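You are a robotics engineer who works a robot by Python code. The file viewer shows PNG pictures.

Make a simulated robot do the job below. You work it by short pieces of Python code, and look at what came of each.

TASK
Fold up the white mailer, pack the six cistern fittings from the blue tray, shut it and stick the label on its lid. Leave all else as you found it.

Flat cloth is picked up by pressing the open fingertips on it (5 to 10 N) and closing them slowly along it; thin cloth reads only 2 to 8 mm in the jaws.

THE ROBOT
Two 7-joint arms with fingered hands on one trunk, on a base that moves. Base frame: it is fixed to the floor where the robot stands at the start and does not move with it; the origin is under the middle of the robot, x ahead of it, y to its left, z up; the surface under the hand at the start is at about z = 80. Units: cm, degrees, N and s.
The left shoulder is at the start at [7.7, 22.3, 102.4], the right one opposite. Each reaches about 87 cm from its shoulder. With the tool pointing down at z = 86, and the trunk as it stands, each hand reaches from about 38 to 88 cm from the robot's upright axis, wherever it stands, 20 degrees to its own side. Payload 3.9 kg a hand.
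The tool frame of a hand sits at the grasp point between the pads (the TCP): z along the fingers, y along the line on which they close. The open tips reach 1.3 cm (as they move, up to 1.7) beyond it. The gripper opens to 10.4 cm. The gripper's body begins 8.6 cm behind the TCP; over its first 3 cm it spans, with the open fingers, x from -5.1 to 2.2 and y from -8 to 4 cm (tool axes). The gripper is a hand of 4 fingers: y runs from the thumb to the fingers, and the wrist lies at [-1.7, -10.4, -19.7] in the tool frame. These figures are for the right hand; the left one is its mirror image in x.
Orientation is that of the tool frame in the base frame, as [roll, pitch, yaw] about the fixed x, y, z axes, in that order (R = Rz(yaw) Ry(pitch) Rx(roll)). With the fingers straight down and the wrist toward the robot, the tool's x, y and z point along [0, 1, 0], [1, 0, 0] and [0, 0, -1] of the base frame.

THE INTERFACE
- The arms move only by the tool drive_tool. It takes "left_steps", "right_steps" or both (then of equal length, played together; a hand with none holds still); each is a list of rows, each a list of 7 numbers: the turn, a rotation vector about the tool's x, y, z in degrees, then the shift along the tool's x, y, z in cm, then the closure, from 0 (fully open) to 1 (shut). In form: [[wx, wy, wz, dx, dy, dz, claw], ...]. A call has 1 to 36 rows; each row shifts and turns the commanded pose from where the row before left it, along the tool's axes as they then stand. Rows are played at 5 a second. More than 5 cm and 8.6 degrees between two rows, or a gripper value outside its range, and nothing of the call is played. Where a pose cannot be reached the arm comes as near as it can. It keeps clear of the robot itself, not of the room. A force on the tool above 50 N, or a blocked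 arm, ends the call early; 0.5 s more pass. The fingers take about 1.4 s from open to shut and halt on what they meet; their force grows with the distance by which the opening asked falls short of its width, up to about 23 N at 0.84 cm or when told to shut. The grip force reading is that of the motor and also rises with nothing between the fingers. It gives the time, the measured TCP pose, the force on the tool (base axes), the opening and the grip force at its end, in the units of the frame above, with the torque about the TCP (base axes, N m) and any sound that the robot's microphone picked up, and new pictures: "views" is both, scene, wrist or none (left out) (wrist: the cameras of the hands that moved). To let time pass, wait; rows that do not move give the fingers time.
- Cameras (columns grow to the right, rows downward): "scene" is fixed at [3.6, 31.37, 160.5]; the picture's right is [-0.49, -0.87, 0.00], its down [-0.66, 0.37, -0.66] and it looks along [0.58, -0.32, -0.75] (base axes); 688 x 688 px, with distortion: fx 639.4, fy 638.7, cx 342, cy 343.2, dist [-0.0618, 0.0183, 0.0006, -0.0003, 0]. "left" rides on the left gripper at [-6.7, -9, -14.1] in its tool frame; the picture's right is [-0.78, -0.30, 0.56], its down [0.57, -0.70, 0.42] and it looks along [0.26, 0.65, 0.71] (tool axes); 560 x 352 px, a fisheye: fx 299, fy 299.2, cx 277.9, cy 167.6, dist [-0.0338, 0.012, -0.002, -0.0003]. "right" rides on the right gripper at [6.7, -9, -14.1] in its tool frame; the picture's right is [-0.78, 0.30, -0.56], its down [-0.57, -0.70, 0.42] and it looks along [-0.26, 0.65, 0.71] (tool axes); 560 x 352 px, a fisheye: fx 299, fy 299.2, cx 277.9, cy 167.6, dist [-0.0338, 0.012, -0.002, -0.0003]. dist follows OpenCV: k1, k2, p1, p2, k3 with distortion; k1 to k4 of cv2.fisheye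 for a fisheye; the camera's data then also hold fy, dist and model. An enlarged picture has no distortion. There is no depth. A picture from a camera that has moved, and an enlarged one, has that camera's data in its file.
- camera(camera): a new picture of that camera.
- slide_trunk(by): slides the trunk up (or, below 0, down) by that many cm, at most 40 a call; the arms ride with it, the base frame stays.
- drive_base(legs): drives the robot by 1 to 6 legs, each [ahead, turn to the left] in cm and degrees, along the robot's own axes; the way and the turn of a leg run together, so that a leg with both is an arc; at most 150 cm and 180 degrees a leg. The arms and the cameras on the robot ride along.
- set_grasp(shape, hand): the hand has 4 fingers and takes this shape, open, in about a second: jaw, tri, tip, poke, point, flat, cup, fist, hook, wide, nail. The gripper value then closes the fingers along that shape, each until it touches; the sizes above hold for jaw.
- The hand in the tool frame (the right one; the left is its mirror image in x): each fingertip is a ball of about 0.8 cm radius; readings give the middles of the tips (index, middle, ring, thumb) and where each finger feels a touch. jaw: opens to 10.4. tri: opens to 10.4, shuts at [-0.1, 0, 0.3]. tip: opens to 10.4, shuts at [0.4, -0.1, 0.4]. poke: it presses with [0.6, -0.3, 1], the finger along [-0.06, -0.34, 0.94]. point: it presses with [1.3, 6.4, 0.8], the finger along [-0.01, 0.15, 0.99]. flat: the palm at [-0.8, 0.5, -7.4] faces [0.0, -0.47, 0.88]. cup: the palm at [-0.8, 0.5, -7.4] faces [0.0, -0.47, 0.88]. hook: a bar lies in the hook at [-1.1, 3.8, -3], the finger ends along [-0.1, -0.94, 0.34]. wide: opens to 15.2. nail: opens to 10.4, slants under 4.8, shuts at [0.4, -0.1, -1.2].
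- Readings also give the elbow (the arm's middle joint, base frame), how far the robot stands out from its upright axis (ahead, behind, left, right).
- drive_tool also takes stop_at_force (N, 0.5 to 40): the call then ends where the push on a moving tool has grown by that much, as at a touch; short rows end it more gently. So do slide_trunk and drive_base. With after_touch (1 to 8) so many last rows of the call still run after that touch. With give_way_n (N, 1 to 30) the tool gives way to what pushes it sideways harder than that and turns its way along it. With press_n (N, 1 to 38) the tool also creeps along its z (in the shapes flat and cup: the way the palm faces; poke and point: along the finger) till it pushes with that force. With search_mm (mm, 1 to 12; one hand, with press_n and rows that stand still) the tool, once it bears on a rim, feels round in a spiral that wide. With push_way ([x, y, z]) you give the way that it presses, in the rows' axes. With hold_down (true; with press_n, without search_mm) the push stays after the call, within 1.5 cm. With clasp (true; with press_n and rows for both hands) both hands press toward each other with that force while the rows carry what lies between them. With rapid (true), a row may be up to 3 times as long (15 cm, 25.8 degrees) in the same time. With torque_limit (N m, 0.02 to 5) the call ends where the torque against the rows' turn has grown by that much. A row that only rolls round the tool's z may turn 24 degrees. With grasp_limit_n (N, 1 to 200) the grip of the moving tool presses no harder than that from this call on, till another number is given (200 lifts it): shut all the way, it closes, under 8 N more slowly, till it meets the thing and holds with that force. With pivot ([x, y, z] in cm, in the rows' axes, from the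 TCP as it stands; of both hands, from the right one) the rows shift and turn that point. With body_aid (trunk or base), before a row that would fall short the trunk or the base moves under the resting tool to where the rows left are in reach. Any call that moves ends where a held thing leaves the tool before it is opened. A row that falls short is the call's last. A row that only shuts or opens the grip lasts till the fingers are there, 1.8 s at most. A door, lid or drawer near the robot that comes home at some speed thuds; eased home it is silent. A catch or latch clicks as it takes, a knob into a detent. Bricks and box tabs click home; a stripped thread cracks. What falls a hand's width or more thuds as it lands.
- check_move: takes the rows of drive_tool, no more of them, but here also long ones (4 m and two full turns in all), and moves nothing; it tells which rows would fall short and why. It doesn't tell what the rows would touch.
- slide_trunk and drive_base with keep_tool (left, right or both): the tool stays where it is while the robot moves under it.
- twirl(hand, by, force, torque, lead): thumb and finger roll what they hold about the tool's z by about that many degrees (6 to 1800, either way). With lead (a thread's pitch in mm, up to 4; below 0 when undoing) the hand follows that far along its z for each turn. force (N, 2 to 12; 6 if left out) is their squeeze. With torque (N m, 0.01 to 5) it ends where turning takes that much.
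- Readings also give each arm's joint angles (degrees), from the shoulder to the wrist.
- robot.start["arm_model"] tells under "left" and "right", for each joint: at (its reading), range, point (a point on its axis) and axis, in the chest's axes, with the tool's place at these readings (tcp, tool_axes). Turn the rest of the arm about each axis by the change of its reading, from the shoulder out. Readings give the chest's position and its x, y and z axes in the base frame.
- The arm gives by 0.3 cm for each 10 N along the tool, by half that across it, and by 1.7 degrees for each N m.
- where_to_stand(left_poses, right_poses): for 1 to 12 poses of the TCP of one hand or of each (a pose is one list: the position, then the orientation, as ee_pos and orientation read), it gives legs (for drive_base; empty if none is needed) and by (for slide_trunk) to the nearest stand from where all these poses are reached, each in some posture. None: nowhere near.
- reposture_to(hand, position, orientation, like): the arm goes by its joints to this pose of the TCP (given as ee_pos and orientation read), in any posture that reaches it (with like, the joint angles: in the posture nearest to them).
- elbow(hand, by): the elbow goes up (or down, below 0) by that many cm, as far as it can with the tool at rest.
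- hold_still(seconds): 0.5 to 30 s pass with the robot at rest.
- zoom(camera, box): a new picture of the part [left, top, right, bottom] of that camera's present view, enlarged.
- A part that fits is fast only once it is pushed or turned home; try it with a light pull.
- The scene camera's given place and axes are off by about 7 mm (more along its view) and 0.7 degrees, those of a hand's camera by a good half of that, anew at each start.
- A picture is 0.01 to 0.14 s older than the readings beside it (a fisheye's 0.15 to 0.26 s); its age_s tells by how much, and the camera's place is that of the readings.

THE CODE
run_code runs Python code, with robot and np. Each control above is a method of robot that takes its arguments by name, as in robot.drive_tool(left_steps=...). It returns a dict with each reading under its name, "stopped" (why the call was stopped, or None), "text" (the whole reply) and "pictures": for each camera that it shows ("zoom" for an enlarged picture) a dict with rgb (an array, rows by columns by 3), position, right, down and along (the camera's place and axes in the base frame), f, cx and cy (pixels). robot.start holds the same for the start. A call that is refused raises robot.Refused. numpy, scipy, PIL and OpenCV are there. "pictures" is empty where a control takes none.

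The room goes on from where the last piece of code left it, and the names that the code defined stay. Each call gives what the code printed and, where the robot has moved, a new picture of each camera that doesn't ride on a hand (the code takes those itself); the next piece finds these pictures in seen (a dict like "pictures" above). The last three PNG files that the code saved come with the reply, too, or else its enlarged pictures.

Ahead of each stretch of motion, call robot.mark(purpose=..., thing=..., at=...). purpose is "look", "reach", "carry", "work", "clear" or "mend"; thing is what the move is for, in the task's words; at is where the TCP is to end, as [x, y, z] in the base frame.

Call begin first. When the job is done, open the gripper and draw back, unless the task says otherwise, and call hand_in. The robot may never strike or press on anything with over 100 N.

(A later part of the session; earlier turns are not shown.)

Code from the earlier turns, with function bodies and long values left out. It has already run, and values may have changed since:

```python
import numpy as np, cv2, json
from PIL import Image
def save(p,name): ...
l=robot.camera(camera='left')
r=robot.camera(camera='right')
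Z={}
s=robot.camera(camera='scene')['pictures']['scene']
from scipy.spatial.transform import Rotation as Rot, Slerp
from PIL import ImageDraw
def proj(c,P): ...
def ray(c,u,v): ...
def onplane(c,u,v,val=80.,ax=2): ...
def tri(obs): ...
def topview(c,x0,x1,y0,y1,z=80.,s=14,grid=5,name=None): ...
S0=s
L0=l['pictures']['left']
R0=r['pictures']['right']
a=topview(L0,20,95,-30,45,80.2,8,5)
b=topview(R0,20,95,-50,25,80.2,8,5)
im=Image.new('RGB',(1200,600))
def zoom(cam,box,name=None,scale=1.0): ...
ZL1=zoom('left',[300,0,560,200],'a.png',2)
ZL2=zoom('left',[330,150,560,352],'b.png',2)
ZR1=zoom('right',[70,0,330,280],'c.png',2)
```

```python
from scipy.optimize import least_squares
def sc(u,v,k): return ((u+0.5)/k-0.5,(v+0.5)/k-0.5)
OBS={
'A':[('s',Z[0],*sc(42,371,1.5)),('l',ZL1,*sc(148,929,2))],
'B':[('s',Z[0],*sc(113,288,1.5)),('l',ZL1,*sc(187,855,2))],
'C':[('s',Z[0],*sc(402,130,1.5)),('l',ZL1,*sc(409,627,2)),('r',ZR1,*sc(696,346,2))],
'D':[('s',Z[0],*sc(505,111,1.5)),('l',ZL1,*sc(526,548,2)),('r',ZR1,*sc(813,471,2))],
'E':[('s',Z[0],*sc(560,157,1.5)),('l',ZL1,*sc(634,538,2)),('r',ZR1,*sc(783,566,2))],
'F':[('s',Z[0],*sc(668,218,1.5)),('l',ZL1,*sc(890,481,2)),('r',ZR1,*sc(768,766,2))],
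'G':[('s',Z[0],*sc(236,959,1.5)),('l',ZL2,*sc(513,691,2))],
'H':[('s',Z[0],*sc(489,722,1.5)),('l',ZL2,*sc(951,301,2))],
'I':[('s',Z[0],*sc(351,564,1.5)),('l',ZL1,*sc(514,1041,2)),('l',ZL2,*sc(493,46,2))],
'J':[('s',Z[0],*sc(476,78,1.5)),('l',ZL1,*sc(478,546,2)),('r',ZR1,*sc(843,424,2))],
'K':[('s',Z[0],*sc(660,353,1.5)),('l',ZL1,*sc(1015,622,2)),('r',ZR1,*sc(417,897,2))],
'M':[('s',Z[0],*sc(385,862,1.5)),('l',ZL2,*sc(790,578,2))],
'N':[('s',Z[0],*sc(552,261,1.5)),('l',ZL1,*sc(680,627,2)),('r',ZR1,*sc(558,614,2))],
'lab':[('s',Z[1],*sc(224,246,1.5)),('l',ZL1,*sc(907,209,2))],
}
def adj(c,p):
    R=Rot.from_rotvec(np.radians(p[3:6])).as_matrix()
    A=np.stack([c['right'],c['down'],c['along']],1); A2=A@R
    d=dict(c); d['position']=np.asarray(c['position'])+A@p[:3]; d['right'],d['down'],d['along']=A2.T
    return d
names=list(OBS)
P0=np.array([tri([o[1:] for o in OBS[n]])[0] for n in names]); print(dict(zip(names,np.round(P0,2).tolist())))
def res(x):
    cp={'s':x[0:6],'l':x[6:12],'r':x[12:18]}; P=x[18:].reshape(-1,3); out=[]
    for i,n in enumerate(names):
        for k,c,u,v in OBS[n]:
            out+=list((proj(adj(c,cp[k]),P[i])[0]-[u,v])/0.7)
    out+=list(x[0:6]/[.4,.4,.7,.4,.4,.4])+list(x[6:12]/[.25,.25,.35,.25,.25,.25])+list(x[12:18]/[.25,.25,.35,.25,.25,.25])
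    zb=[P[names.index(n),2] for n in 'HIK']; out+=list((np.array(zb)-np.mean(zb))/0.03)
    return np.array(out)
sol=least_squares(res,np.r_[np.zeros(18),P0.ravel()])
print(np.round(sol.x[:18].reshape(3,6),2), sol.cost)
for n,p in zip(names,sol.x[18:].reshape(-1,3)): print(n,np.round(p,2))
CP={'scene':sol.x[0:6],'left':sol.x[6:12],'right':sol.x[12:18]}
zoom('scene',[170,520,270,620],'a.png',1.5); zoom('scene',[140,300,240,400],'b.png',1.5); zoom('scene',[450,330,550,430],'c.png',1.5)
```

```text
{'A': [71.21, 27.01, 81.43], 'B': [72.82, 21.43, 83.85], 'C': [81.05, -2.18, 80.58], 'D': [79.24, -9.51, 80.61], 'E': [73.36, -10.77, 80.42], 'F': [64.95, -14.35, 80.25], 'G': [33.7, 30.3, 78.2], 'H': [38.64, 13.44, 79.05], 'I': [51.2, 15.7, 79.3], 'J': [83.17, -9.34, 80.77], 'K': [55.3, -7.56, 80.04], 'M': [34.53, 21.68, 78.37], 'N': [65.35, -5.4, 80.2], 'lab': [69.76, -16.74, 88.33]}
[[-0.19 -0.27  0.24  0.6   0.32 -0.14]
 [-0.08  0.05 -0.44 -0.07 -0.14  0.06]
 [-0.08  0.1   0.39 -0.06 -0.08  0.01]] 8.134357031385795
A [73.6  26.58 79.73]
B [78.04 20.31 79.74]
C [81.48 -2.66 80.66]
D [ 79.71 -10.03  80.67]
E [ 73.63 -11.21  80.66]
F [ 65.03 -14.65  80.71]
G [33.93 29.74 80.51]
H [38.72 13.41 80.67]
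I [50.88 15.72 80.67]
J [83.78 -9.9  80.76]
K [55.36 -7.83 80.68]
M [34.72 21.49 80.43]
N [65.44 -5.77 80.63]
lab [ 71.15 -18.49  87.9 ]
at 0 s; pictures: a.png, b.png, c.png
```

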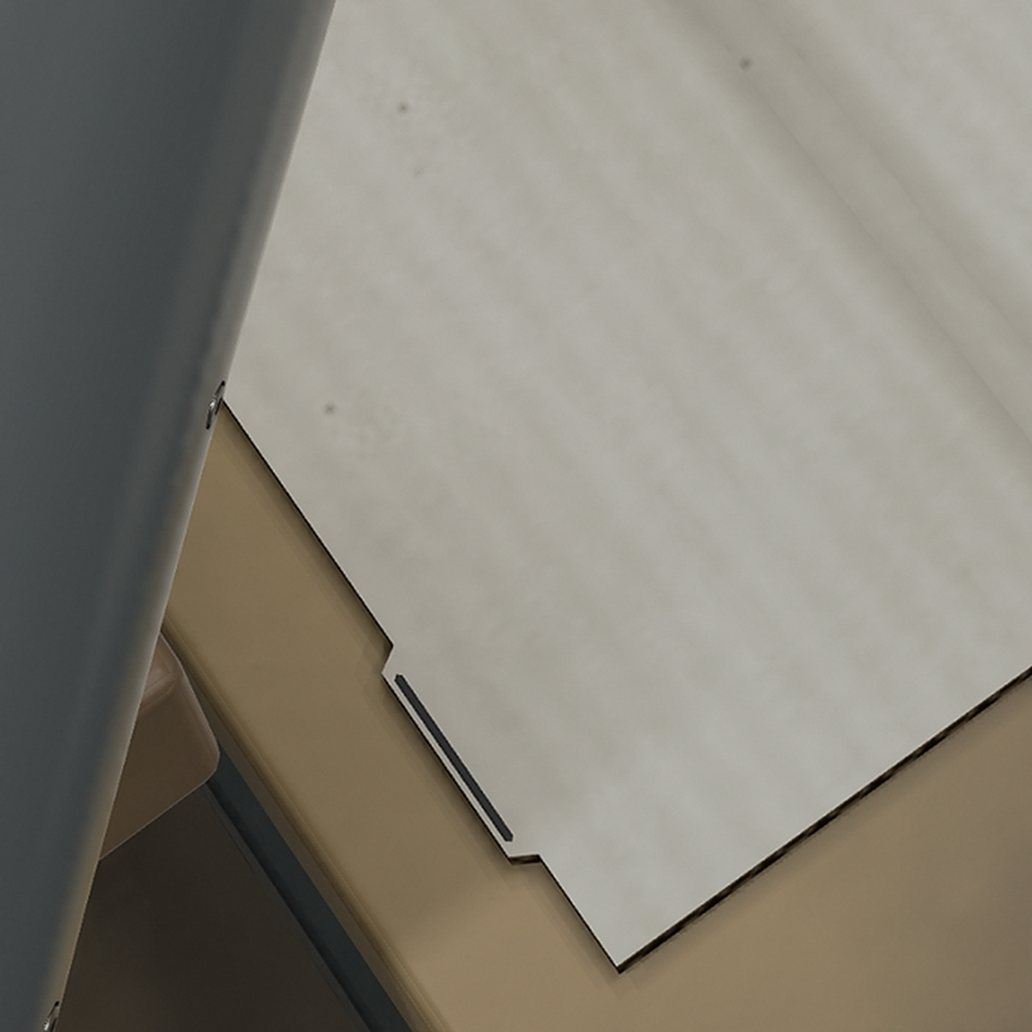

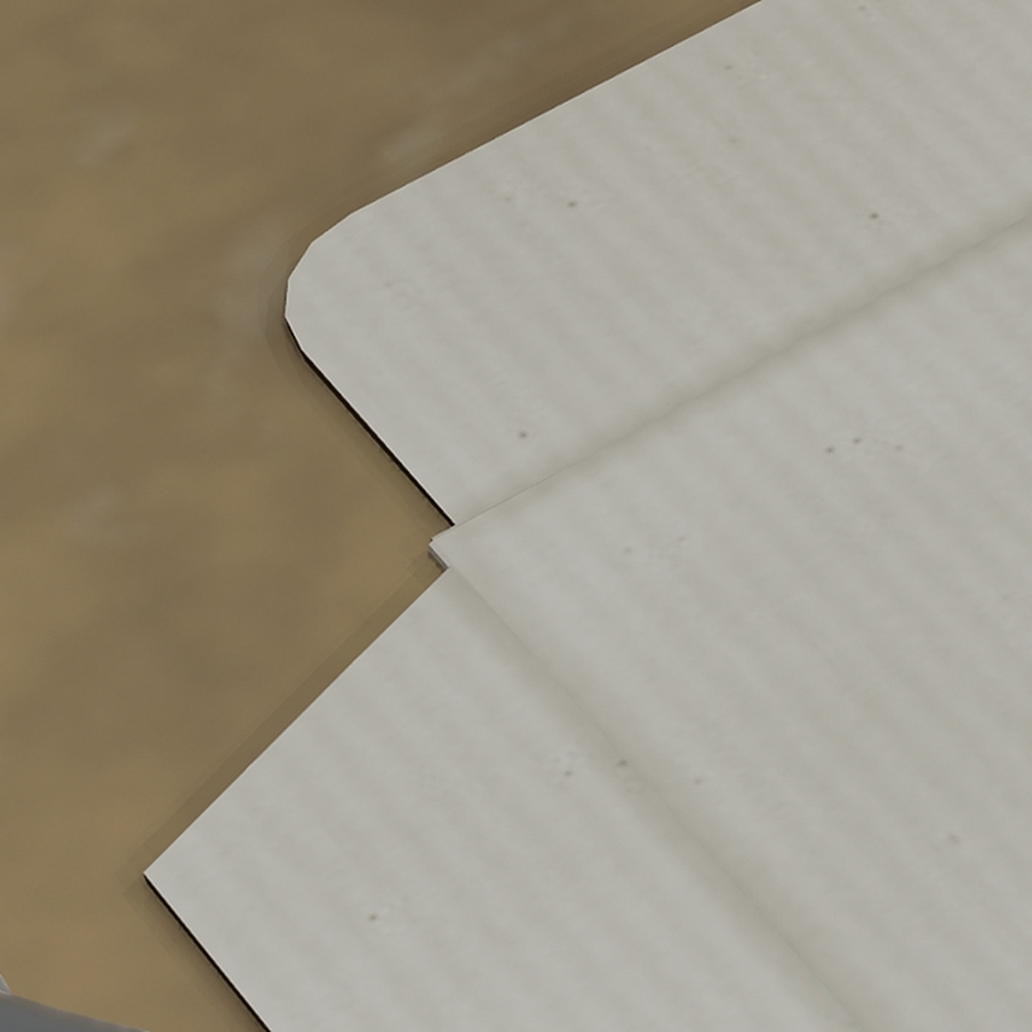

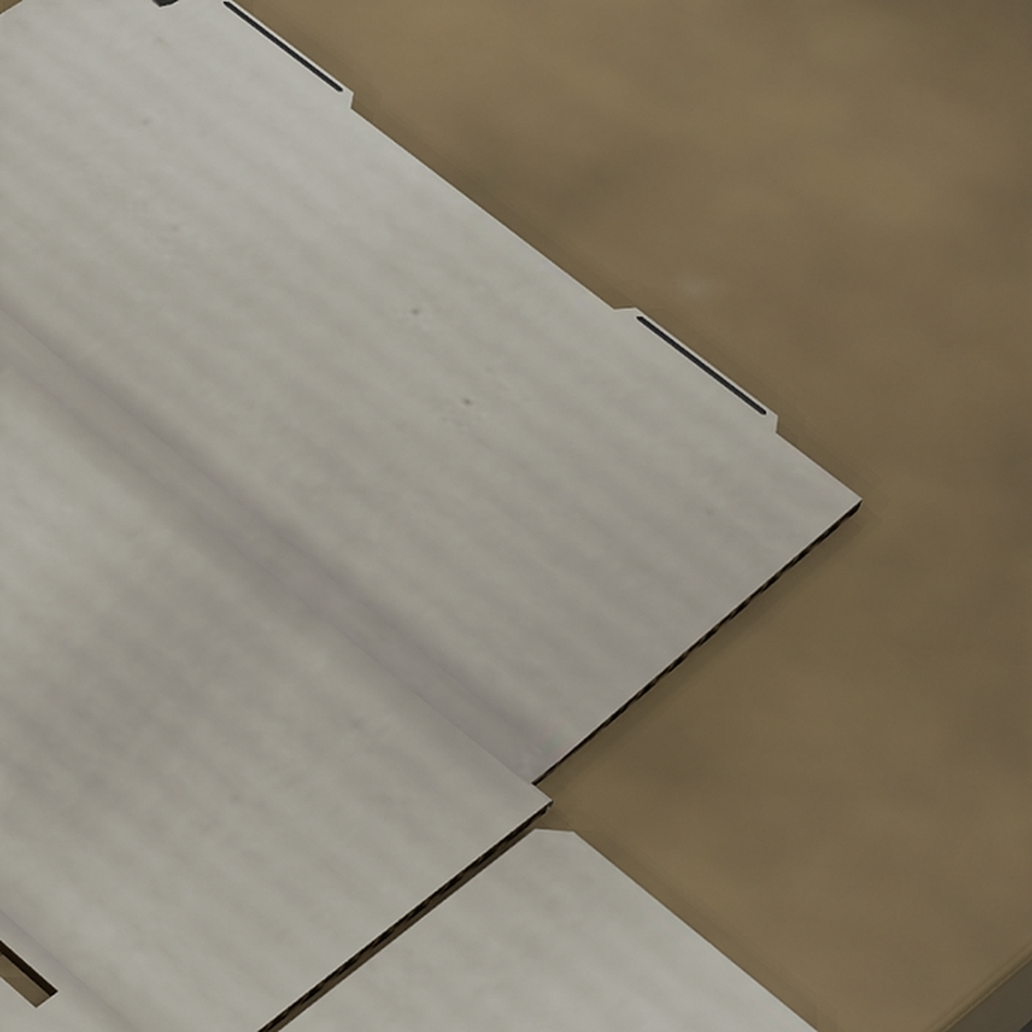

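```python
def cal(c,cam): return adj(c,CP[cam])
def czoom(cam,box,name=None,scale=1.0): return cal(zoom(cam,box,name,scale),cam)
ZT=80.6
c0=cal(Z[0],'scene')
pts={'slotLB':(351,564),'slotLF':(489,722),'slotRB':(660,353),'slotRF':(803,481),'cFL':(510,765),'cFR':(842,499),'cBL':(316,543),'cBR':(641,324),'lidL':(113,288),'lidR':(402,130),'G':(236,959),'RinF':(1010,354)}
for k,(u,v) in pts.items(): print(k,np.round(onplane(c0,*sc(u,v,1.5),ZT),2))
W={k:onplane(c0,*sc(u,v,1.5),ZT) for k,(u,v) in pts.items()}
O=(W['cFL']+W['cFR']+W['cBL']+W['cBR'])/4
d=W['G']-W['RinF']; yaw=np.degrees(np.arctan2(-d[0],d[1])); print(O,yaw)
def frame(O,yaw):
    a=np.radians(yaw); return np.array([O[0],O[1],0.]),np.array([[np.cos(a),-np.sin(a),0],[np.sin(a),np.cos(a),0],[0,0,1]])
def boxview(cs,F,u0,u1,v0,v1,z=80.6,s=14,grid=5,name=None):
    if isinstance(cs,dict): cs=[cs]
    H=int((u1-u0)*s); Wd=int((v1-v0)*s)
    X,Y=np.meshgrid(u1-np.arange(H)/s,v1-np.arange(Wd)/s,indexing='ij')
    P=np.stack([X.ravel(),Y.ravel(),np.full(X.size,z)],1)@F[1].T+F[0]
    out=np.zeros((H,Wd,3),np.uint8)
    for c in cs:
        uv=proj(c,P).astype(np.float32); h,w=c['rgb'].shape[:2]
        im=cv2.remap(np.ascontiguousarray(c['rgb']),uv[:,0].reshape(H,Wd),uv[:,1].reshape(H,Wd),cv2.INTER_CUBIC)
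        m=((uv[:,0]>1)&(uv[:,0]<w-2)&(uv[:,1]>1)&(uv[:,1]<h-2)&((P-c['position'])@c['along']>0)).reshape(H,Wd); out[m]=im[m]
    im=Image.fromarray(out); d=ImageDraw.Draw(im,'RGBA')
    if grid:
        for x in np.arange(np.ceil(u0/grid)*grid,u1,grid):
            d.line([(0,(u1-x)*s),(Wd,(u1-x)*s)],fill=(255,0,0,50)); d.text((2,(u1-x)*s),f'{x:.0f}',fill=(0,0,255,255))
        for y in np.arange(np.ceil(v0/grid)*grid,v1,grid):
            d.line([((v1-y)*s,0),((v1-y)*s,H)],fill=(255,0,0,50)); d.text(((v1-y)*s+2,2),f'{y:.0f}',fill=(0,0,255,255))
    if name: im.save(name)
    return im
F0=frame(O,yaw)
tiles=[czoom('scene',[x,y,x+150,y+150]) for x in (130,270,410) for y in (240,370,500)]
boxview([cal(S0,'scene')]+tiles,F0,-20,45,-35,38,ZT,17,5,'a.png')
boxview([cal(S0,'scene')],F0,-25,65,-80,45,80.4,9,5,'b.png')
```

```text
slotLB [50.96 15.69 80.6 ]
slotLF [38.71 13.41 80.6 ]
slotRB [55.43 -7.9  80.6 ]
slotRF [ 43.15 -10.1   80.6 ]
cFL [36.09 13.59 80.6 ]
cFR [ 41.01 -11.36  80.6 ]
cBL [53.18 16.85 80.6 ]
cBR [58.03 -8.11 80.6 ]
lidL [77.25 20.43 80.6 ]
lidR [81.57 -2.7  80.6 ]
G [33.9  29.75 80.6 ]
RinF [ 44.67 -27.23  80.6 ]
[47.0767205   2.74358777 80.6       ] 10.705155878703781
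at 0 s; pictures: a.png, b.png
```

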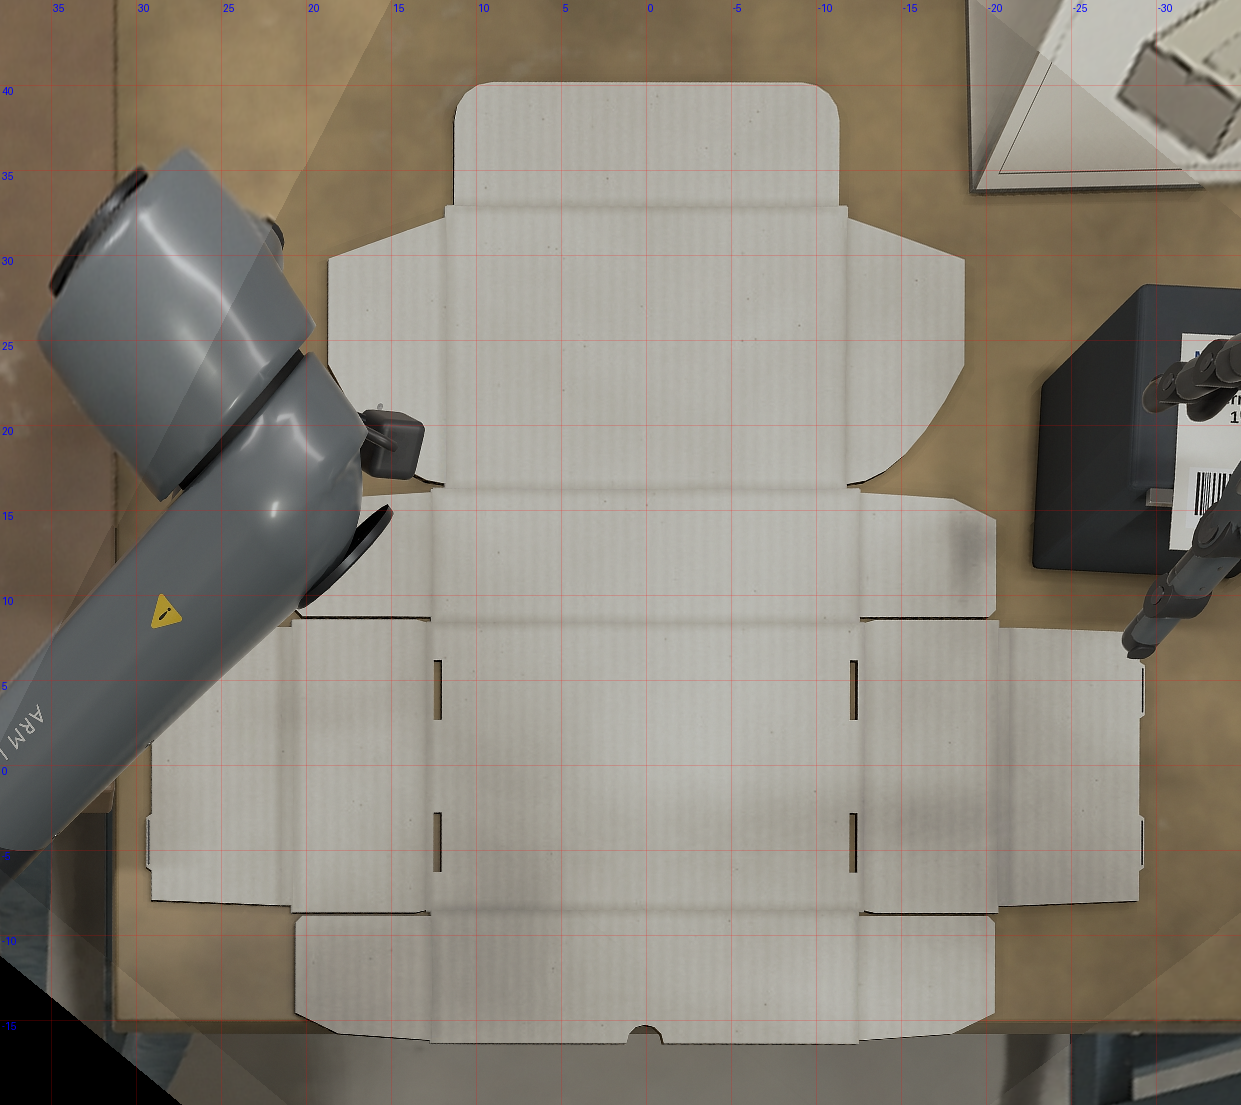

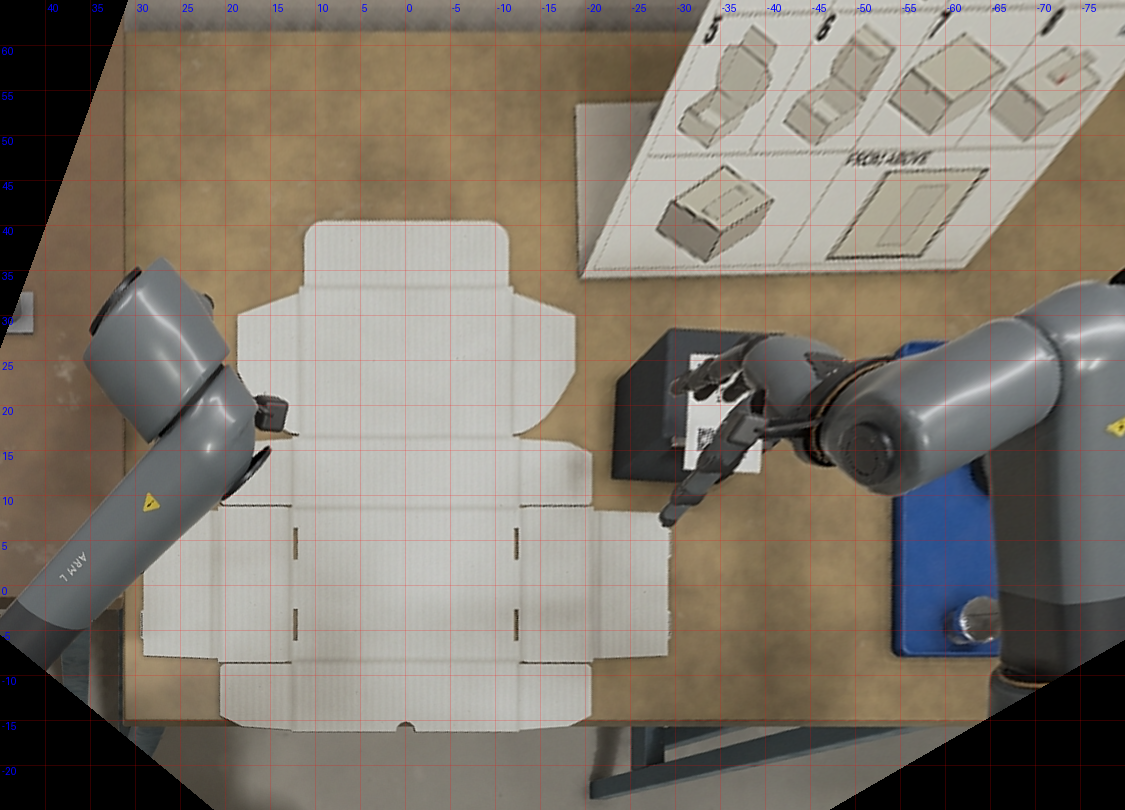

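```python
AM={h:{k:np.array(v,float) for k,v in robot.start['arm_model'][h].items()} for h in ('left','right')}
def rv(w):
    th=np.linalg.norm(w)
    if th<1e-12: return np.eye(3)
    k=w/th; K=np.array([[0,-k[2],k[1]],[k[2],0,-k[0]],[-k[1],k[0],0]]); return np.eye(3)+np.sin(th)*K+(1-np.cos(th))*K@K
def fk(h,q,full=False):
    m=AM[h]; R=np.eye(3); t=np.zeros(3); pts=[]; axs=[]
    for i in range(7):
        a=m['axis'][i]; p=m['point'][i]; pts.append(R@p+t); axs.append(R@a)
        Ri=rv(a*np.radians(q[i]-m['at'][i])); t=R@(p-Ri@p)+t; R=R@Ri
    P=R@m['tcp']+t; Rt=R@m['tool_axes'].T
    return (P,Rt,np.array(pts),np.array(axs)) if full else (P,Rt)
def ik(h,P,R,q0,it=60):
    m=AM[h]; q=np.array(q0,float); lo,hi=m['range'][:,0]+2,m['range'][:,1]-2; mid=(lo+hi)/2
    for n in range(it):
        p,r,pts,axs=fk(h,q,True)
        e=np.r_[(P-p)/20,Rot.from_matrix(R@r.T).as_rotvec()]
        J=np.vstack([np.cross(axs,p-pts).T/20,axs.T])
        if np.linalg.norm(e)<1e-3 and n>12: break
        g=-((q-mid)/((hi-lo)/2))**5*0.15
        w=np.ones(7)
        for _ in range(2):
            Jw=J*w; Ji=Jw.T@np.linalg.inv(Jw@Jw.T+1e-3*np.eye(6))
            dq=w*(Ji@e+(np.eye(7)-Ji@Jw)@g*(1 if n<it-10 else 0))
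            bl=((q>=hi-1e-6)&(dq>0))|((q<=lo+1e-6)&(dq<0))
            if not bl.any(): break
            w[bl]=0
        s_=max(1,np.abs(dq).max()/0.3); q=np.clip(q+np.degrees(dq/s_),lo,hi)
    p,r=fk(h,q)
    return q,np.linalg.norm(P-p),np.degrees(Rot.from_matrix(R@r.T).magnitude())
ST=robot.start
def pose(h,st=None):
    st=st or ST
    return np.array(st[h+'_ee_pos'],float),Rot.from_euler('xyz',st[h+'_orientation'],degrees=True).as_matrix()
for h in ('left','right'):
    p,r,pts,axs=fk(h,ST[h+'_joint angles'],True); print(h,p+ST['chest position'],ST[h+'_ee_pos'])
zoom('right',[220,285,290,352],'a.png',1.5); zoom('right',[270,90,370,190],'b.png',1.5); zoom('left',[200,95,300,195],'c.png',1.5)
```

```text
left [51.53738633 32.06000714 93.67030304] [51.58, 32.07, 93.71]
right [ 57.04476818 -15.38601023  93.13985152] [56.95, -15.4, 93.12]
at 0 s; pictures: a.png, b.png, c.png
```

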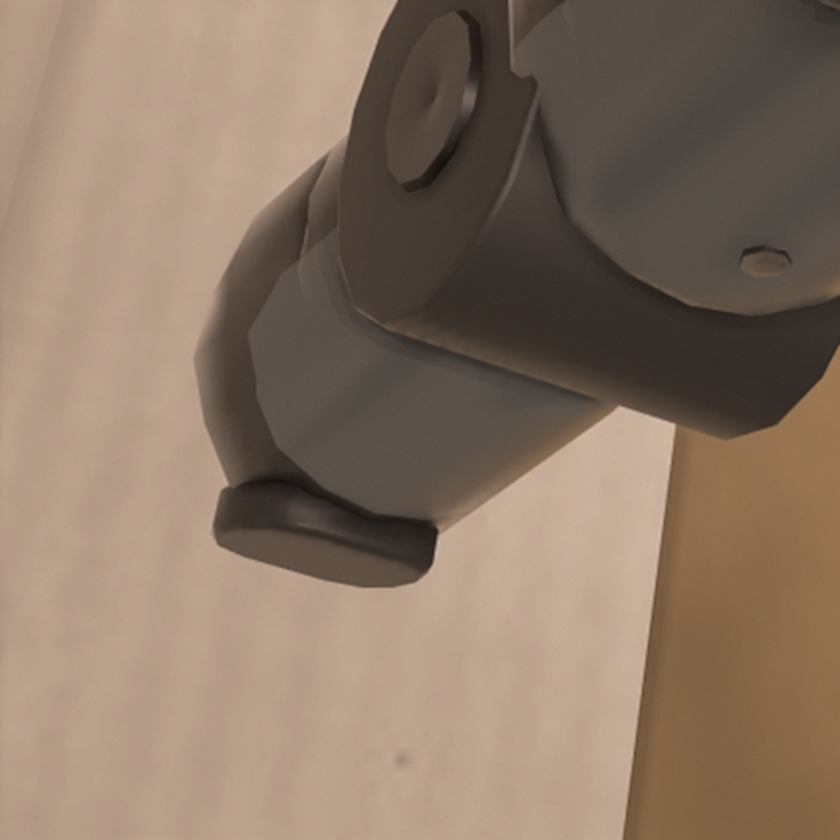

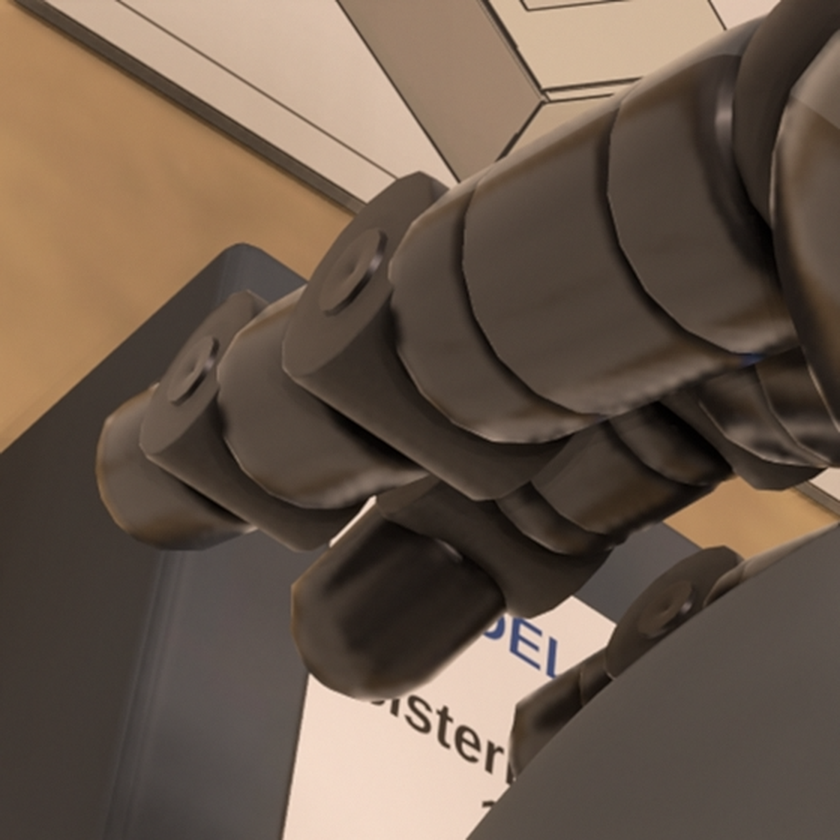

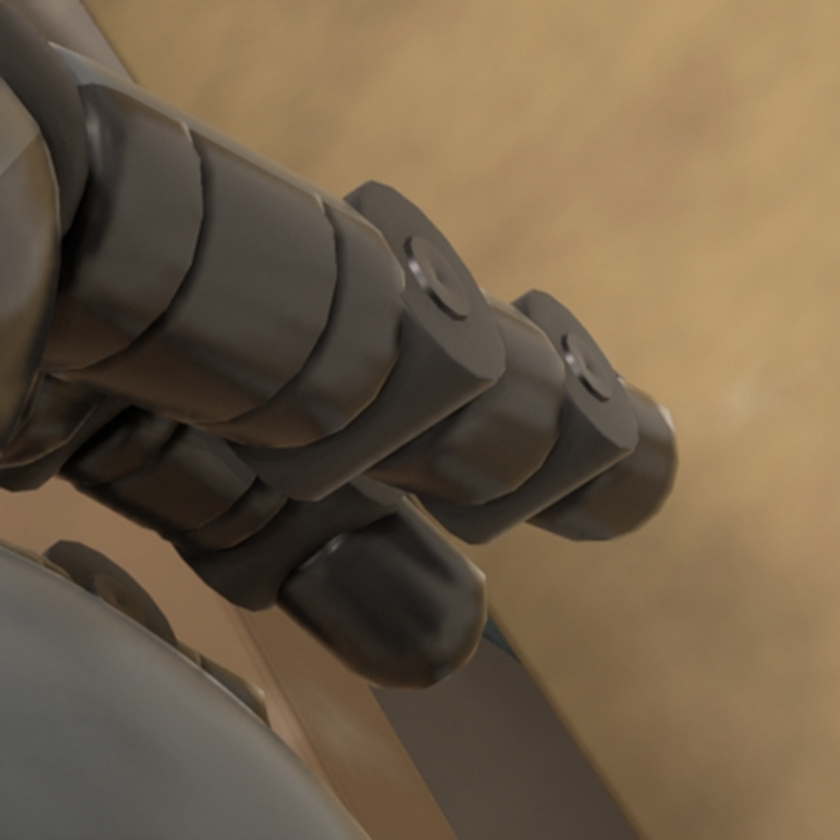

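```python
zs=czoom('scene',[130,540,240,650],'a.png',1.2)
zl=czoom('left',[130,180,330,352],'b.png',1.5)
zs2=czoom('scene',[0,420,220,640],'c.png',1.2)
```

```text
at 0 s; pictures: a.png, b.png, c.png
```

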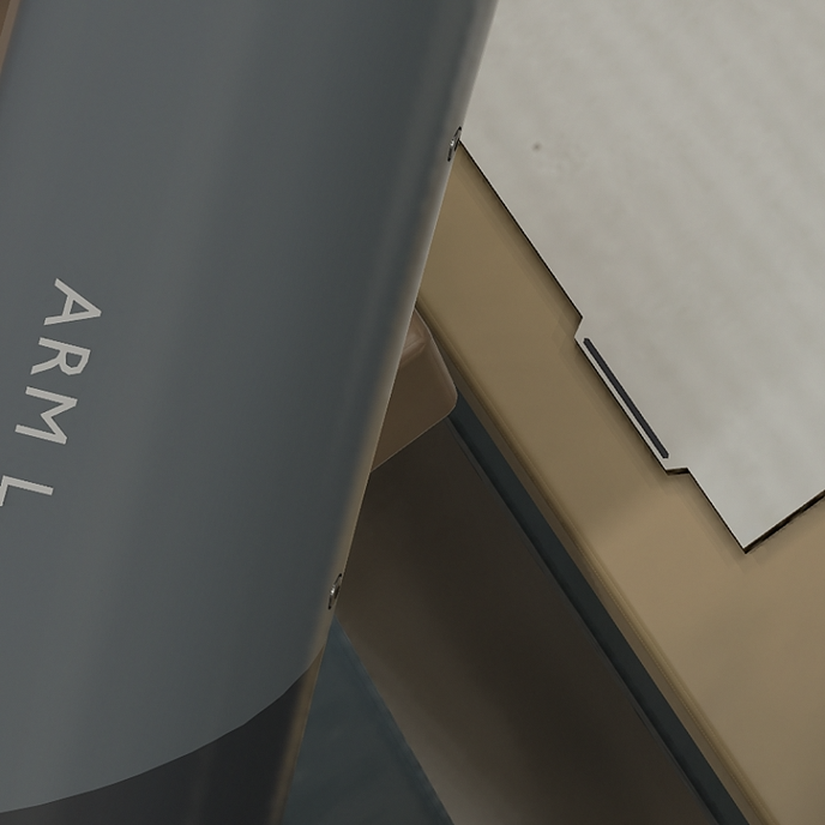

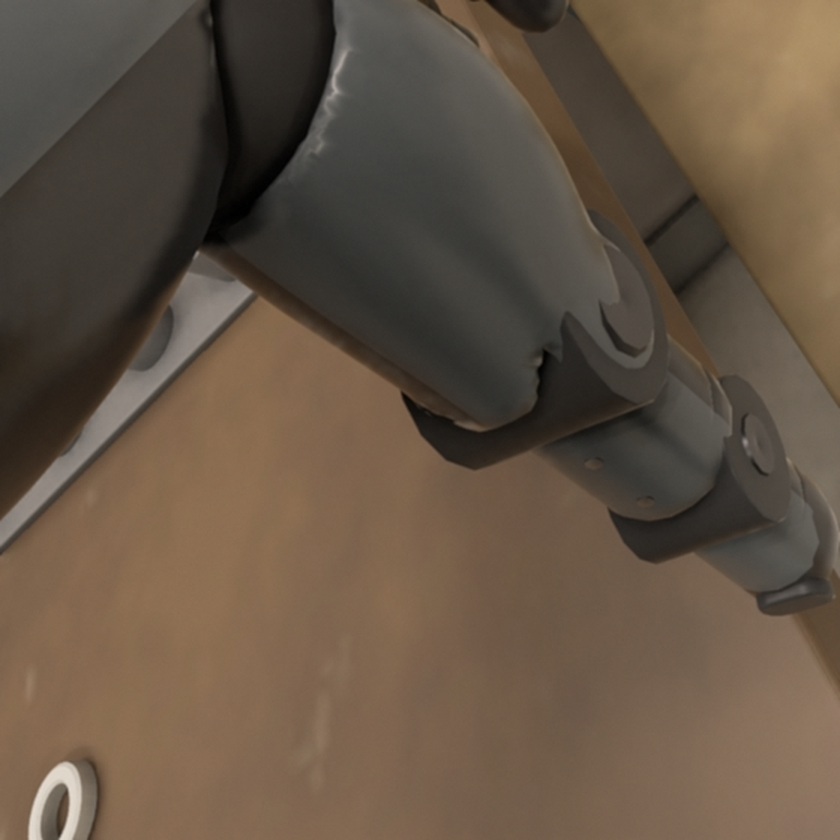

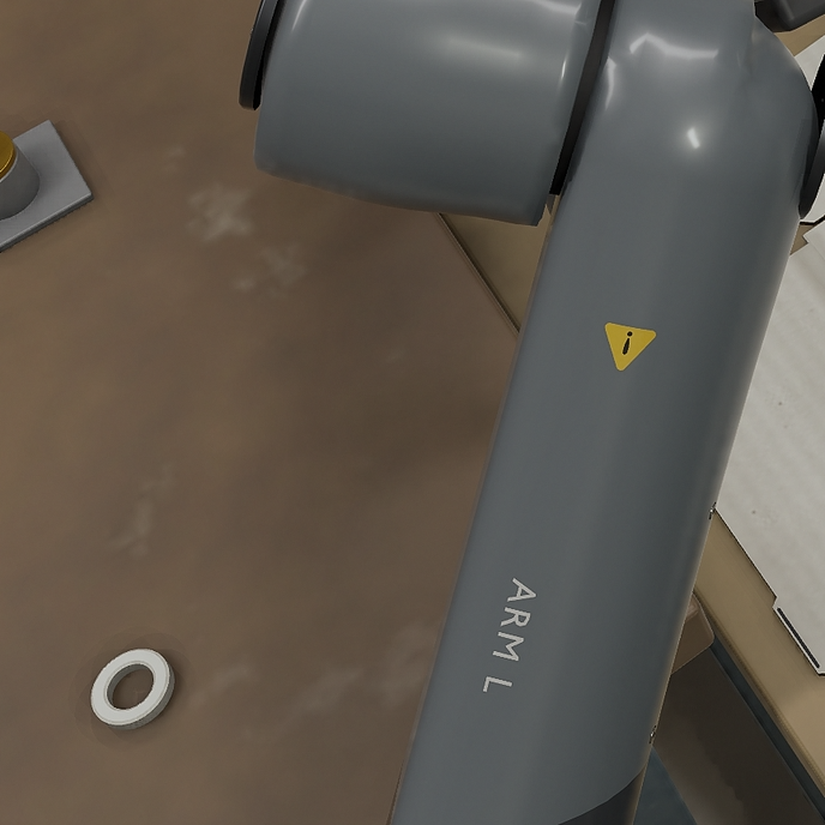

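```python
def tobox(P,F=None):
    F=F or F0; return (np.asarray(P,float)-F[0])@F[1]
def tobase(p,F=None):
    F=F or F0; return np.asarray(p,float)@F[1].T+F[0]
P,e=tri([(zs,*sc(420,332,1.2)),(cal(ZL2,'left'),*sc(324,718,2))]); print('corner',tobox(P),e)
P,e=tri([(zs2,*sc(132,686,1.2)),(zl,*sc(55,812,1.5))]); print('ring',tobox(P),e)
c1=cal(Z[1],'scene'); cr=cal(ZR1,'right'); cl=cal(ZL1,'left')
P,e=tri([(c1,*sc(350,671,1.5)),(cr,*sc(806,855,2))]); print('disp foot',tobox(P),e)
P,e=tri([(c1,*sc(97,226,1.5)),(cl,*sc(777,293,2))]); print('disp top back',tobox(P),e)
for n,(u,v) in {'lab FL':(540,507),'lab FR':(768,377),'lab BL':(224,246),'barL':(432,477),'barR':(731,305)}.items(): print(n,tobox(onplane(c1,*sc(u,v,1.5),87.9)))
U=np.array([1.,0,0]);V=np.array([0,1.,0]);Hh=np.array([0,0,1.])
R_DOWN=np.array([[0,1,0],[1,0,0],[0,0,-1.]]).T
def ori(yaw=0,pitch=0,roll=0):
    # box-frame orientation: yaw about up (0: tool y = +u), pitch>0 swings tool z toward tool +y, roll about the heading
    return rv(Hh*np.radians(yaw))@rv(U*np.radians(roll))@rv(-V*np.radians(pitch))@R_DOWN
def mir(h,p): 
    p=np.array(p,float); 
    if h=='left': p[0]*=-1
    return p
def tcp_for(h,pt,R,tip): return np.asarray(pt,float)-R@mir(h,tip)
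def reach(h,p,R,stand,q0=None):
    x,y,hd,zc=stand; Rc=rv(Hh*np.radians(hd)); P=Rc.T@(tobase(p)-[x,y,zc]); Rr=Rc.T@F0[1]@R
    best=None
    q,ep,er=ik(h,P,Rr,q0 if q0 is not None else ST[h+'_joint angles'])
    return q,ep,er
tests=[('right','flat front y0',tcp_for('right',[-16,-2,79.6],ori(0,12),[-1.1,10.5,-1.9]),ori(0,12)),
('right','flat front y40',tcp_for('right',[-16,-2,79.6],ori(40,12),[-1.1,10.5,-1.9]),ori(40,12)),
('left','hold',[0,2,81.5],ori(-70)),('left','hold90',[0,2,81.5],ori(-90)),
('left','scoopL',[0,27,80.5],ori(-90,20)),('right','scoopR',[0,-27,80.5],ori(90,20)),
('left','scoop dust',[26,17,80.5],ori(-90,20)),('right','behind back',tcp_for('right',[14,-6,81.5],ori(90,10),[-1.1,10.5,-1.9]),ori(90,10)),
('right','tuck',[38,0,81],ori(0,0)),('right','tray',[22,-62,84],ori(-20,0))]
for stand in [(0,0,0,102),(0,0,0,117),(-12,-1,10.7,102),(-12,-1,10.7,112),(-12,-1,10.7,122)]:
    print(stand)
    for h,n,p,R in tests:
        q,ep,er=reach(h,p,R,stand); print('  ',h,n,np.round(q),round(ep,1),round(er,1))
```

```text
corner [-4.76213959 31.75852453 88.20563907] [np.float64(0.13266287521510134), np.float64(0.13266287521511083)]
ring [ 5.81020073 45.92499209 91.94611358] [np.float64(3.2859367015170715), np.float64(3.28593670151708)]
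disp foot [ 11.6263585  -22.69609609  80.80774393] [np.float64(0.06869146089438229), np.float64(0.06869146089437421)]
disp top back [ 22.71139975 -23.8699842   87.29104977] [np.float64(0.05250654416730557), np.float64(0.05250654416730573)]
lab FL [  8.17186225 -24.69108581  87.9       ]
lab FR [  7.76564339 -32.25359672  87.9       ]
lab BL [ 19.6941264  -25.33191821  87.9       ]
barL [ 10.51765123 -23.44256885  87.9       ]
barR [ 10.10652758 -33.51092427  87.9       ]
(0, 0, 0, 102)
   right flat front y0 [ 168.   -8.  -91.  142. -102.   62.   -0.] 1.3 3.7
   right flat front y40 [ -64.  115.   55.  142.  -79.   13. -170.] 13.0 15.3
   left hold [ 34.  49. -34. 133.  61. -78.  11.] 0.0 0.0
   left hold90 [ 37.  49. -32. 127.  78. -78. -12.] 0.0 0.0
   left scoopL [ -6.  50.  22. 120. 110. -91. -55.] 0.0 0.0
   right scoopR [ 128.   92. -145.  107. -162.  -36. -115.] 5.3 38.8
   left scoop dust [ 58.  38. -13.  47.  96. -90. -73.] 0.0 0.0
   right behind back [ 106.   34. -137.   52. -161.  -70. -107.] 0.0 0.0
   right tuck [  90.   -4.   -9.    4. -162.   50. -170.] 9.8 3.8
   right tray [  77.   64.  -84.   31.  -87.   39. -170.] 3.7 18.9
(0, 0, 0, 117)
   right flat front y0 [  92.   -6. -125.  130. -150.  103.  -19.] 0.0 0.0
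   right flat front y40 [ -16.   74.  -39.  139. -157.   22. -163.] 0.0 0.0
   left hold [ 19.  42. -43. 123.  44. -65.   0.] 0.0 0.0
   left hold90 [ 24.  42. -41. 118.  63. -68. -24.] 0.0 0.0
   left scoopL [ -9.  44.   8. 108. 100. -83. -73.] 0.0 0.0
   right scoopR [  90.   52. -136.   63. -162.  -72. -131.] 0.0 0.0
   left scoop dust [ 53.  30. -12.  33.  91. -84. -90.] 2.1 0.5
   right behind back [  84.   19. -139.   27. -157.  -73. -114.] 0.0 0.0
   right tuck [  78.   -9.   -9.    4. -162.   39. -168.] 14.0 7.1
   right tray [  66.   54.  -87.   23.  -85.   25. -170.] 4.5 19.0
(-12, -1, 10.7, 102)
   right flat front y0 [ 168.   -3. -120.  142. -108.   44.   -4.] 1.0 8.7
   right flat front y40 [ -64.  110.   50.  142. -127.   17. -141.] 4.5 6.7
   left hold [ 59.  31. -46.  96.  70. -72.  -6.] 0.0 0.0
   left hold90 [ 63.  28. -44.  86.  84. -77. -31.] 0.0 0.0
   left scoopL [ 37.  44. -10.  85. 104. -91. -62.] 0.0 0.0
   right scoopR [  98.   60. -137.   47. -162.  -89. -115.] 0.0 0.0
   left scoop dust [ 85.  17. -22.   7.  91. -85. -89.] 12.6 5.9
   right behind back [  85.   27. -133.    4. -162.  -92. -100.] 2.9 1.2
   right tuck [  76.    8.  -12.   21. -162.   56. -167.] 17.5 3.6
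   right tray [  74.   63.  -87.   18.  -84.   30. -170.] 7.3 24.6
(-12, -1, 10.7, 112)
   right flat front y0 [  96.   31. -121.  139. -155.   92.  -35.] 0.0 0.0
   right flat front y40 [  -1.   88.  -35.  138. -148.   22. -145.] 0.0 0.0
   left hold [ 51.  28. -50.  91.  64. -64. -12.] 0.0 0.0
   left hold90 [ 55.  25. -48.  81.  79. -70. -38.] 0.0 0.0
   left scoopL [ 33.  39. -14.  77. 100. -87. -73.] 0.0 0.0
   right scoopR [  81.   51. -130.   34. -161.  -89. -120.] 0.0 0.0
   left scoop dust [ 75.  15. -22.  11.  91. -81. -92.] 14.7 4.4
   right behind back [  77.   24. -132.    4. -162.  -85. -106.] 4.6 1.9
   right tuck [  69.    5.  -15.   21. -162.   49. -166.] 20.9 5.8
   right tray [  67.   57.  -87.   14.  -82.   23. -170.] 8.3 24.4
(-12, -1, 10.7, 122)
   right flat front y0 [  89.   13. -133.  122. -159.   88.  -23.] 0.0 0.0
   right flat front y40 [  -2.   73.  -45.  122. -158.   17. -151.] 0.0 0.0
   left hold [ 45.  23. -55.  80.  61. -54. -19.] 0.0 0.0
   left hold90 [ 51.  19. -52.  69.  77. -63. -48.] 0.0 0.0
   left scoopL [ 34.  33. -18.  61.  97. -83. -87.] 0.0 0.0
   right scoopR [  62.   35. -122.    4. -162.  -96. -122.] 1.8 0.8
   left scoop dust [ 67.  13. -22.  15.  92. -75. -96.] 17.6 3.7
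   right behind back [  76.   28. -131.   21. -162.  -71. -114.] 7.9 3.4
   right tuck [  65.    0.   -4.   21. -162.   44. -166.] 25.0 14.4
   right tray [  59.   47.  -77.    4.  -90.   17. -170.] 10.7 24.7
at 0 s; pictures: none, as the robot has not moved
```

```python
QN=[40,55,-20,110,63,-88,45]
D=-8.5
tests=[('right','flat front y0',tcp_for('right',[-16,-2,79.6],ori(0,12),[-1.1,10.5,-1.9]),ori(0,12)),
('right','flat front y30',tcp_for('right',[-16,-2,79.6],ori(30,12),[-1.1,10.5,-1.9]),ori(30,12)),
('right','thumb front',[-15,-4,80],ori(0,25)),
('left','hold',[0,2,81.5],ori(-70)),('left','hold90',[D,2,81.5],ori(-90)),('right','hold90',[D,-2,81.5],ori(90)),
('left','flat L',tcp_for('left',[D-8,22,79.6],ori(0,12),[-1.1,10.5,-1.9]),ori(0,12)),
('right','flat R',tcp_for('right',[D-8,-22,79.6],ori(0,12),[-1.1,10.5,-1.9]),ori(0,12)),
('right','flat R90',tcp_for('right',[D,-16,86],ori(80,0),[-1.1,10.5,-1.9]),ori(80,0)),
('left','flat L90',tcp_for('left',[D,16,92],ori(-80,0),[-1.1,10.5,-1.9]),ori(-80,0)),
('left','scoop dust',[26+D,17,80.5],ori(-90,20)),('right','behind back',tcp_for('right',[14+D,-6,81.5],ori(90,10),[-1.1,10.5,-1.9]),ori(90,10)),
('right','tray',[22,-62,84],ori(-30,0)),('right','label',[9,-28,88],ori(0,55))]
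for stand in [(-12,-1,10.7,110),(-18,-1.6,10.7,102),(-18,-1.6,10.7,110),(-18,-1.6,10.7,118),(-18,0,0,110)]:
    print(stand)
    for h,n,p,R in tests:
        q,ep,er=reach(h,p,R,stand,QN); print('  ',h,n,np.round(q),round(ep,1),round(er,1))
```

```text
(-12, -1, 10.7, 110)
   right flat front y0 [-47.   6. -51. 137. -50. -53.  33.] 0.0 0.0
   right flat front y30 [-47. -21. -25. 142.  -1. -78. -59.] 6.0 19.7
   right thumb front [-10.  37. -48. 135. -37. -66.  64.] 0.0 0.0
   left hold [ 53.  30. -51.  93.  66. -64. -10.] 0.0 0.0
   left hold90 [ 48.  34. -50. 106.  75. -70. -24.] 0.0 0.0
   right hold90 [ 35.  50. -35. 113.  85. -75. -38.] 0.0 0.0
   left flat L [-57.   1. -43. 142. -40. -45.  18.] 0.3 0.8
   right flat R [-62.  93.  -6. 142. -38. -41. 113.] 0.0 0.0
   right flat R90 [  7.  68.  -0. 110. 103. -84. -56.] 0.0 0.0
   left flat L90 [ 23.  64. -12. 125.  97. -80. -31.] 0.0 0.0
   left scoop dust [ 73.  17. -19.  17.  91. -84. -90.] 6.1 1.9
   right behind back [ 46.  41. -25.  62.  98. -86. -77.] 0.0 0.0
   right tray [ 66.  44. -73.   7.  95. -43.   5.] 15.8 3.2
   right label [  3.  26.  -2.  97. -18.  -9.  44.] 0.0 0.0
(-18, -1.6, 10.7, 102)
   right flat front y0 [-28.  -5. -48. 141. -42. -75.  19.] 0.0 0.0
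   right flat front y30 [-12. -21. -16. 142.  -3. -98. -31.] 2.0 7.4
   right thumb front [ 15.  50. -48. 139. -13. -79.  70.] 0.0 0.0
   left hold [ 66.  25. -47.  77.  75. -70. -16.] 0.0 0.0
   left hold90 [ 61.  30. -45.  93.  84. -76. -27.] 0.0 0.0
   right hold90 [ 49.  47. -33. 101.  93. -83. -39.] 0.0 0.0
   left flat L [-42. -21. -48. 142. -45. -66.  -1.] 0.8 3.2
   right flat R [ -5. -21.   8. 142.  -8. -94. -23.] 3.9 8.6
   right flat R90 [ 28.  68.  -7.  98. 106. -92. -54.] 0.0 0.0
   left flat L90 [ 43.  61. -18. 110. 101. -88. -30.] 0.0 0.0
   left scoop dust [ 74.  21. -21.  28.  91. -86. -79.] 10.5 3.8
   right behind back [ 72.  32. -27.  24.  94. -95. -88.] 0.0 0.0
   right tray [ 72.  45. -76.   7.  94. -48.   8.] 20.2 2.5
   right label [ 17.  35.  -6.  92.  -7. -17.  43.] 0.0 0.0
(-18, -1.6, 10.7, 110)
   right flat front y0 [ -7.  37. -56. 136. -30. -77.  64.] 0.0 0.0
   right flat front y30 [-30.   6. -21. 142.  12. -66. -19.] 0.0 0.0
   right thumb front [  6.  45. -50. 129. -25. -68.  73.] 0.0 0.0
   left hold [ 61.  23. -50.  74.  72. -63. -20.] 0.0 0.0
   left hold90 [ 55.  28. -49.  90.  79. -70. -32.] 0.0 0.0
   right hold90 [ 43.  44. -36.  98.  88. -77. -45.] 0.0 0.0
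   left flat L [-34.  10. -39. 137. -33. -60.  28.] 0.0 0.0
   right flat R [-31. -21.   0. 142.   3. -66. -26.] 1.0 0.9
   right flat R90 [ 23.  64. -11.  96. 100. -86. -59.] 0.0 0.0
   left flat L90 [ 35.  59. -21. 111.  95. -82. -35.] 0.0 0.0
   left scoop dust [ 80.  14. -22.   5.  92. -78. -95.] 10.7 7.4
   right behind back [ 62.  31. -25.  31.  92. -90. -90.] 1.6 0.7
   right tray [ 65.  42. -75.   7.  95. -42.   8.] 22.4 4.4
   right label [ 15.  25.  -3.  83. -16.  -6.  41.] 0.0 0.0
(-18, -1.6, 10.7, 118)
   right flat front y0 [ -4.  42. -62. 123. -34. -68.  79.] 0.0 0.0
   right flat front y30 [-18.  50. -40. 128.  -2. -35.  33.] 0.0 0.0
   right thumb front [ -1.  39. -50. 116. -36. -56.  77.] 0.0 0.0
   left hold [ 57.  19. -54.  65.  71. -55. -26.] 0.0 0.0
   left hold90 [ 50.  25. -53.  83.  76. -64. -38.] 0.0 0.0
   right hold90 [ 39.  41. -40.  91.  84. -71. -51.] 0.0 0.0
   left flat L [-12.  46. -54. 126. -33. -61.  76.] 0.0 0.0
   right flat R [-37.  48. -20. 127. -16. -35.  56.] 0.0 0.0
   right flat R90 [ 20.  59. -16.  91.  96. -80. -66.] 0.0 0.0
   left flat L90 [ 29.  56. -25. 109.  89. -76. -40.] 0.0 0.0
   left scoop dust [ 73.  12. -23.   6.  92. -75. -99.] 13.3 6.6
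   right behind back [ 57.  29. -27.  30.  91. -85. -95.] 3.9 1.5
   right tray [ 58.  39. -73.   7.  96. -37.   9.] 25.9 7.0
   right label [ 15.  15.   3.  71. -21.   6.  35.] 0.0 0.0
(-18, 0, 0, 110)
   right flat front y0 [  9.  40. -66. 133. -22. -77.  68.] 0.0 0.0
   right flat front y30 [ -8.  42. -37. 138.  17. -53.  14.] 0.0 0.0
   right thumb front [ 15.  39. -56. 124. -22. -65.  68.] 0.0 0.0
   left hold [ 50.  36. -44.  87.  68. -64. -13.] 0.0 0.0
   left hold90 [ 45.  40. -43. 101.  77. -70. -26.] 0.0 0.0
   right hold90 [ 53.  32. -44.  87.  88. -79. -50.] 0.0 0.0
   left flat L [-49.  -1. -35. 141. -39. -52.  24.] 0.0 0.0
   right flat R [-22.  58. -24. 138.   1. -47.  49.] 0.0 0.0
   right flat R90 [ 41.  53. -25.  86.  98. -88. -63.] 0.0 0.0
   left flat L90 [ 15.  68.  -3. 120.  97. -79. -32.] 0.0 0.0
   left scoop dust [ 73.  26. -16.  12.  91. -85. -92.] 8.3 2.2
   right behind back [ 71.  19. -31.  22.  91. -87. -94.] 4.2 3.5
   right tray [ 68.  31. -79.   7.  95. -41.  10.] 27.1 5.4
   right label [ 26.  20. -12.  73. -13.  -3.  38.] 0.0 0.0
at 0 s; pictures: none, as the robot has not moved
```

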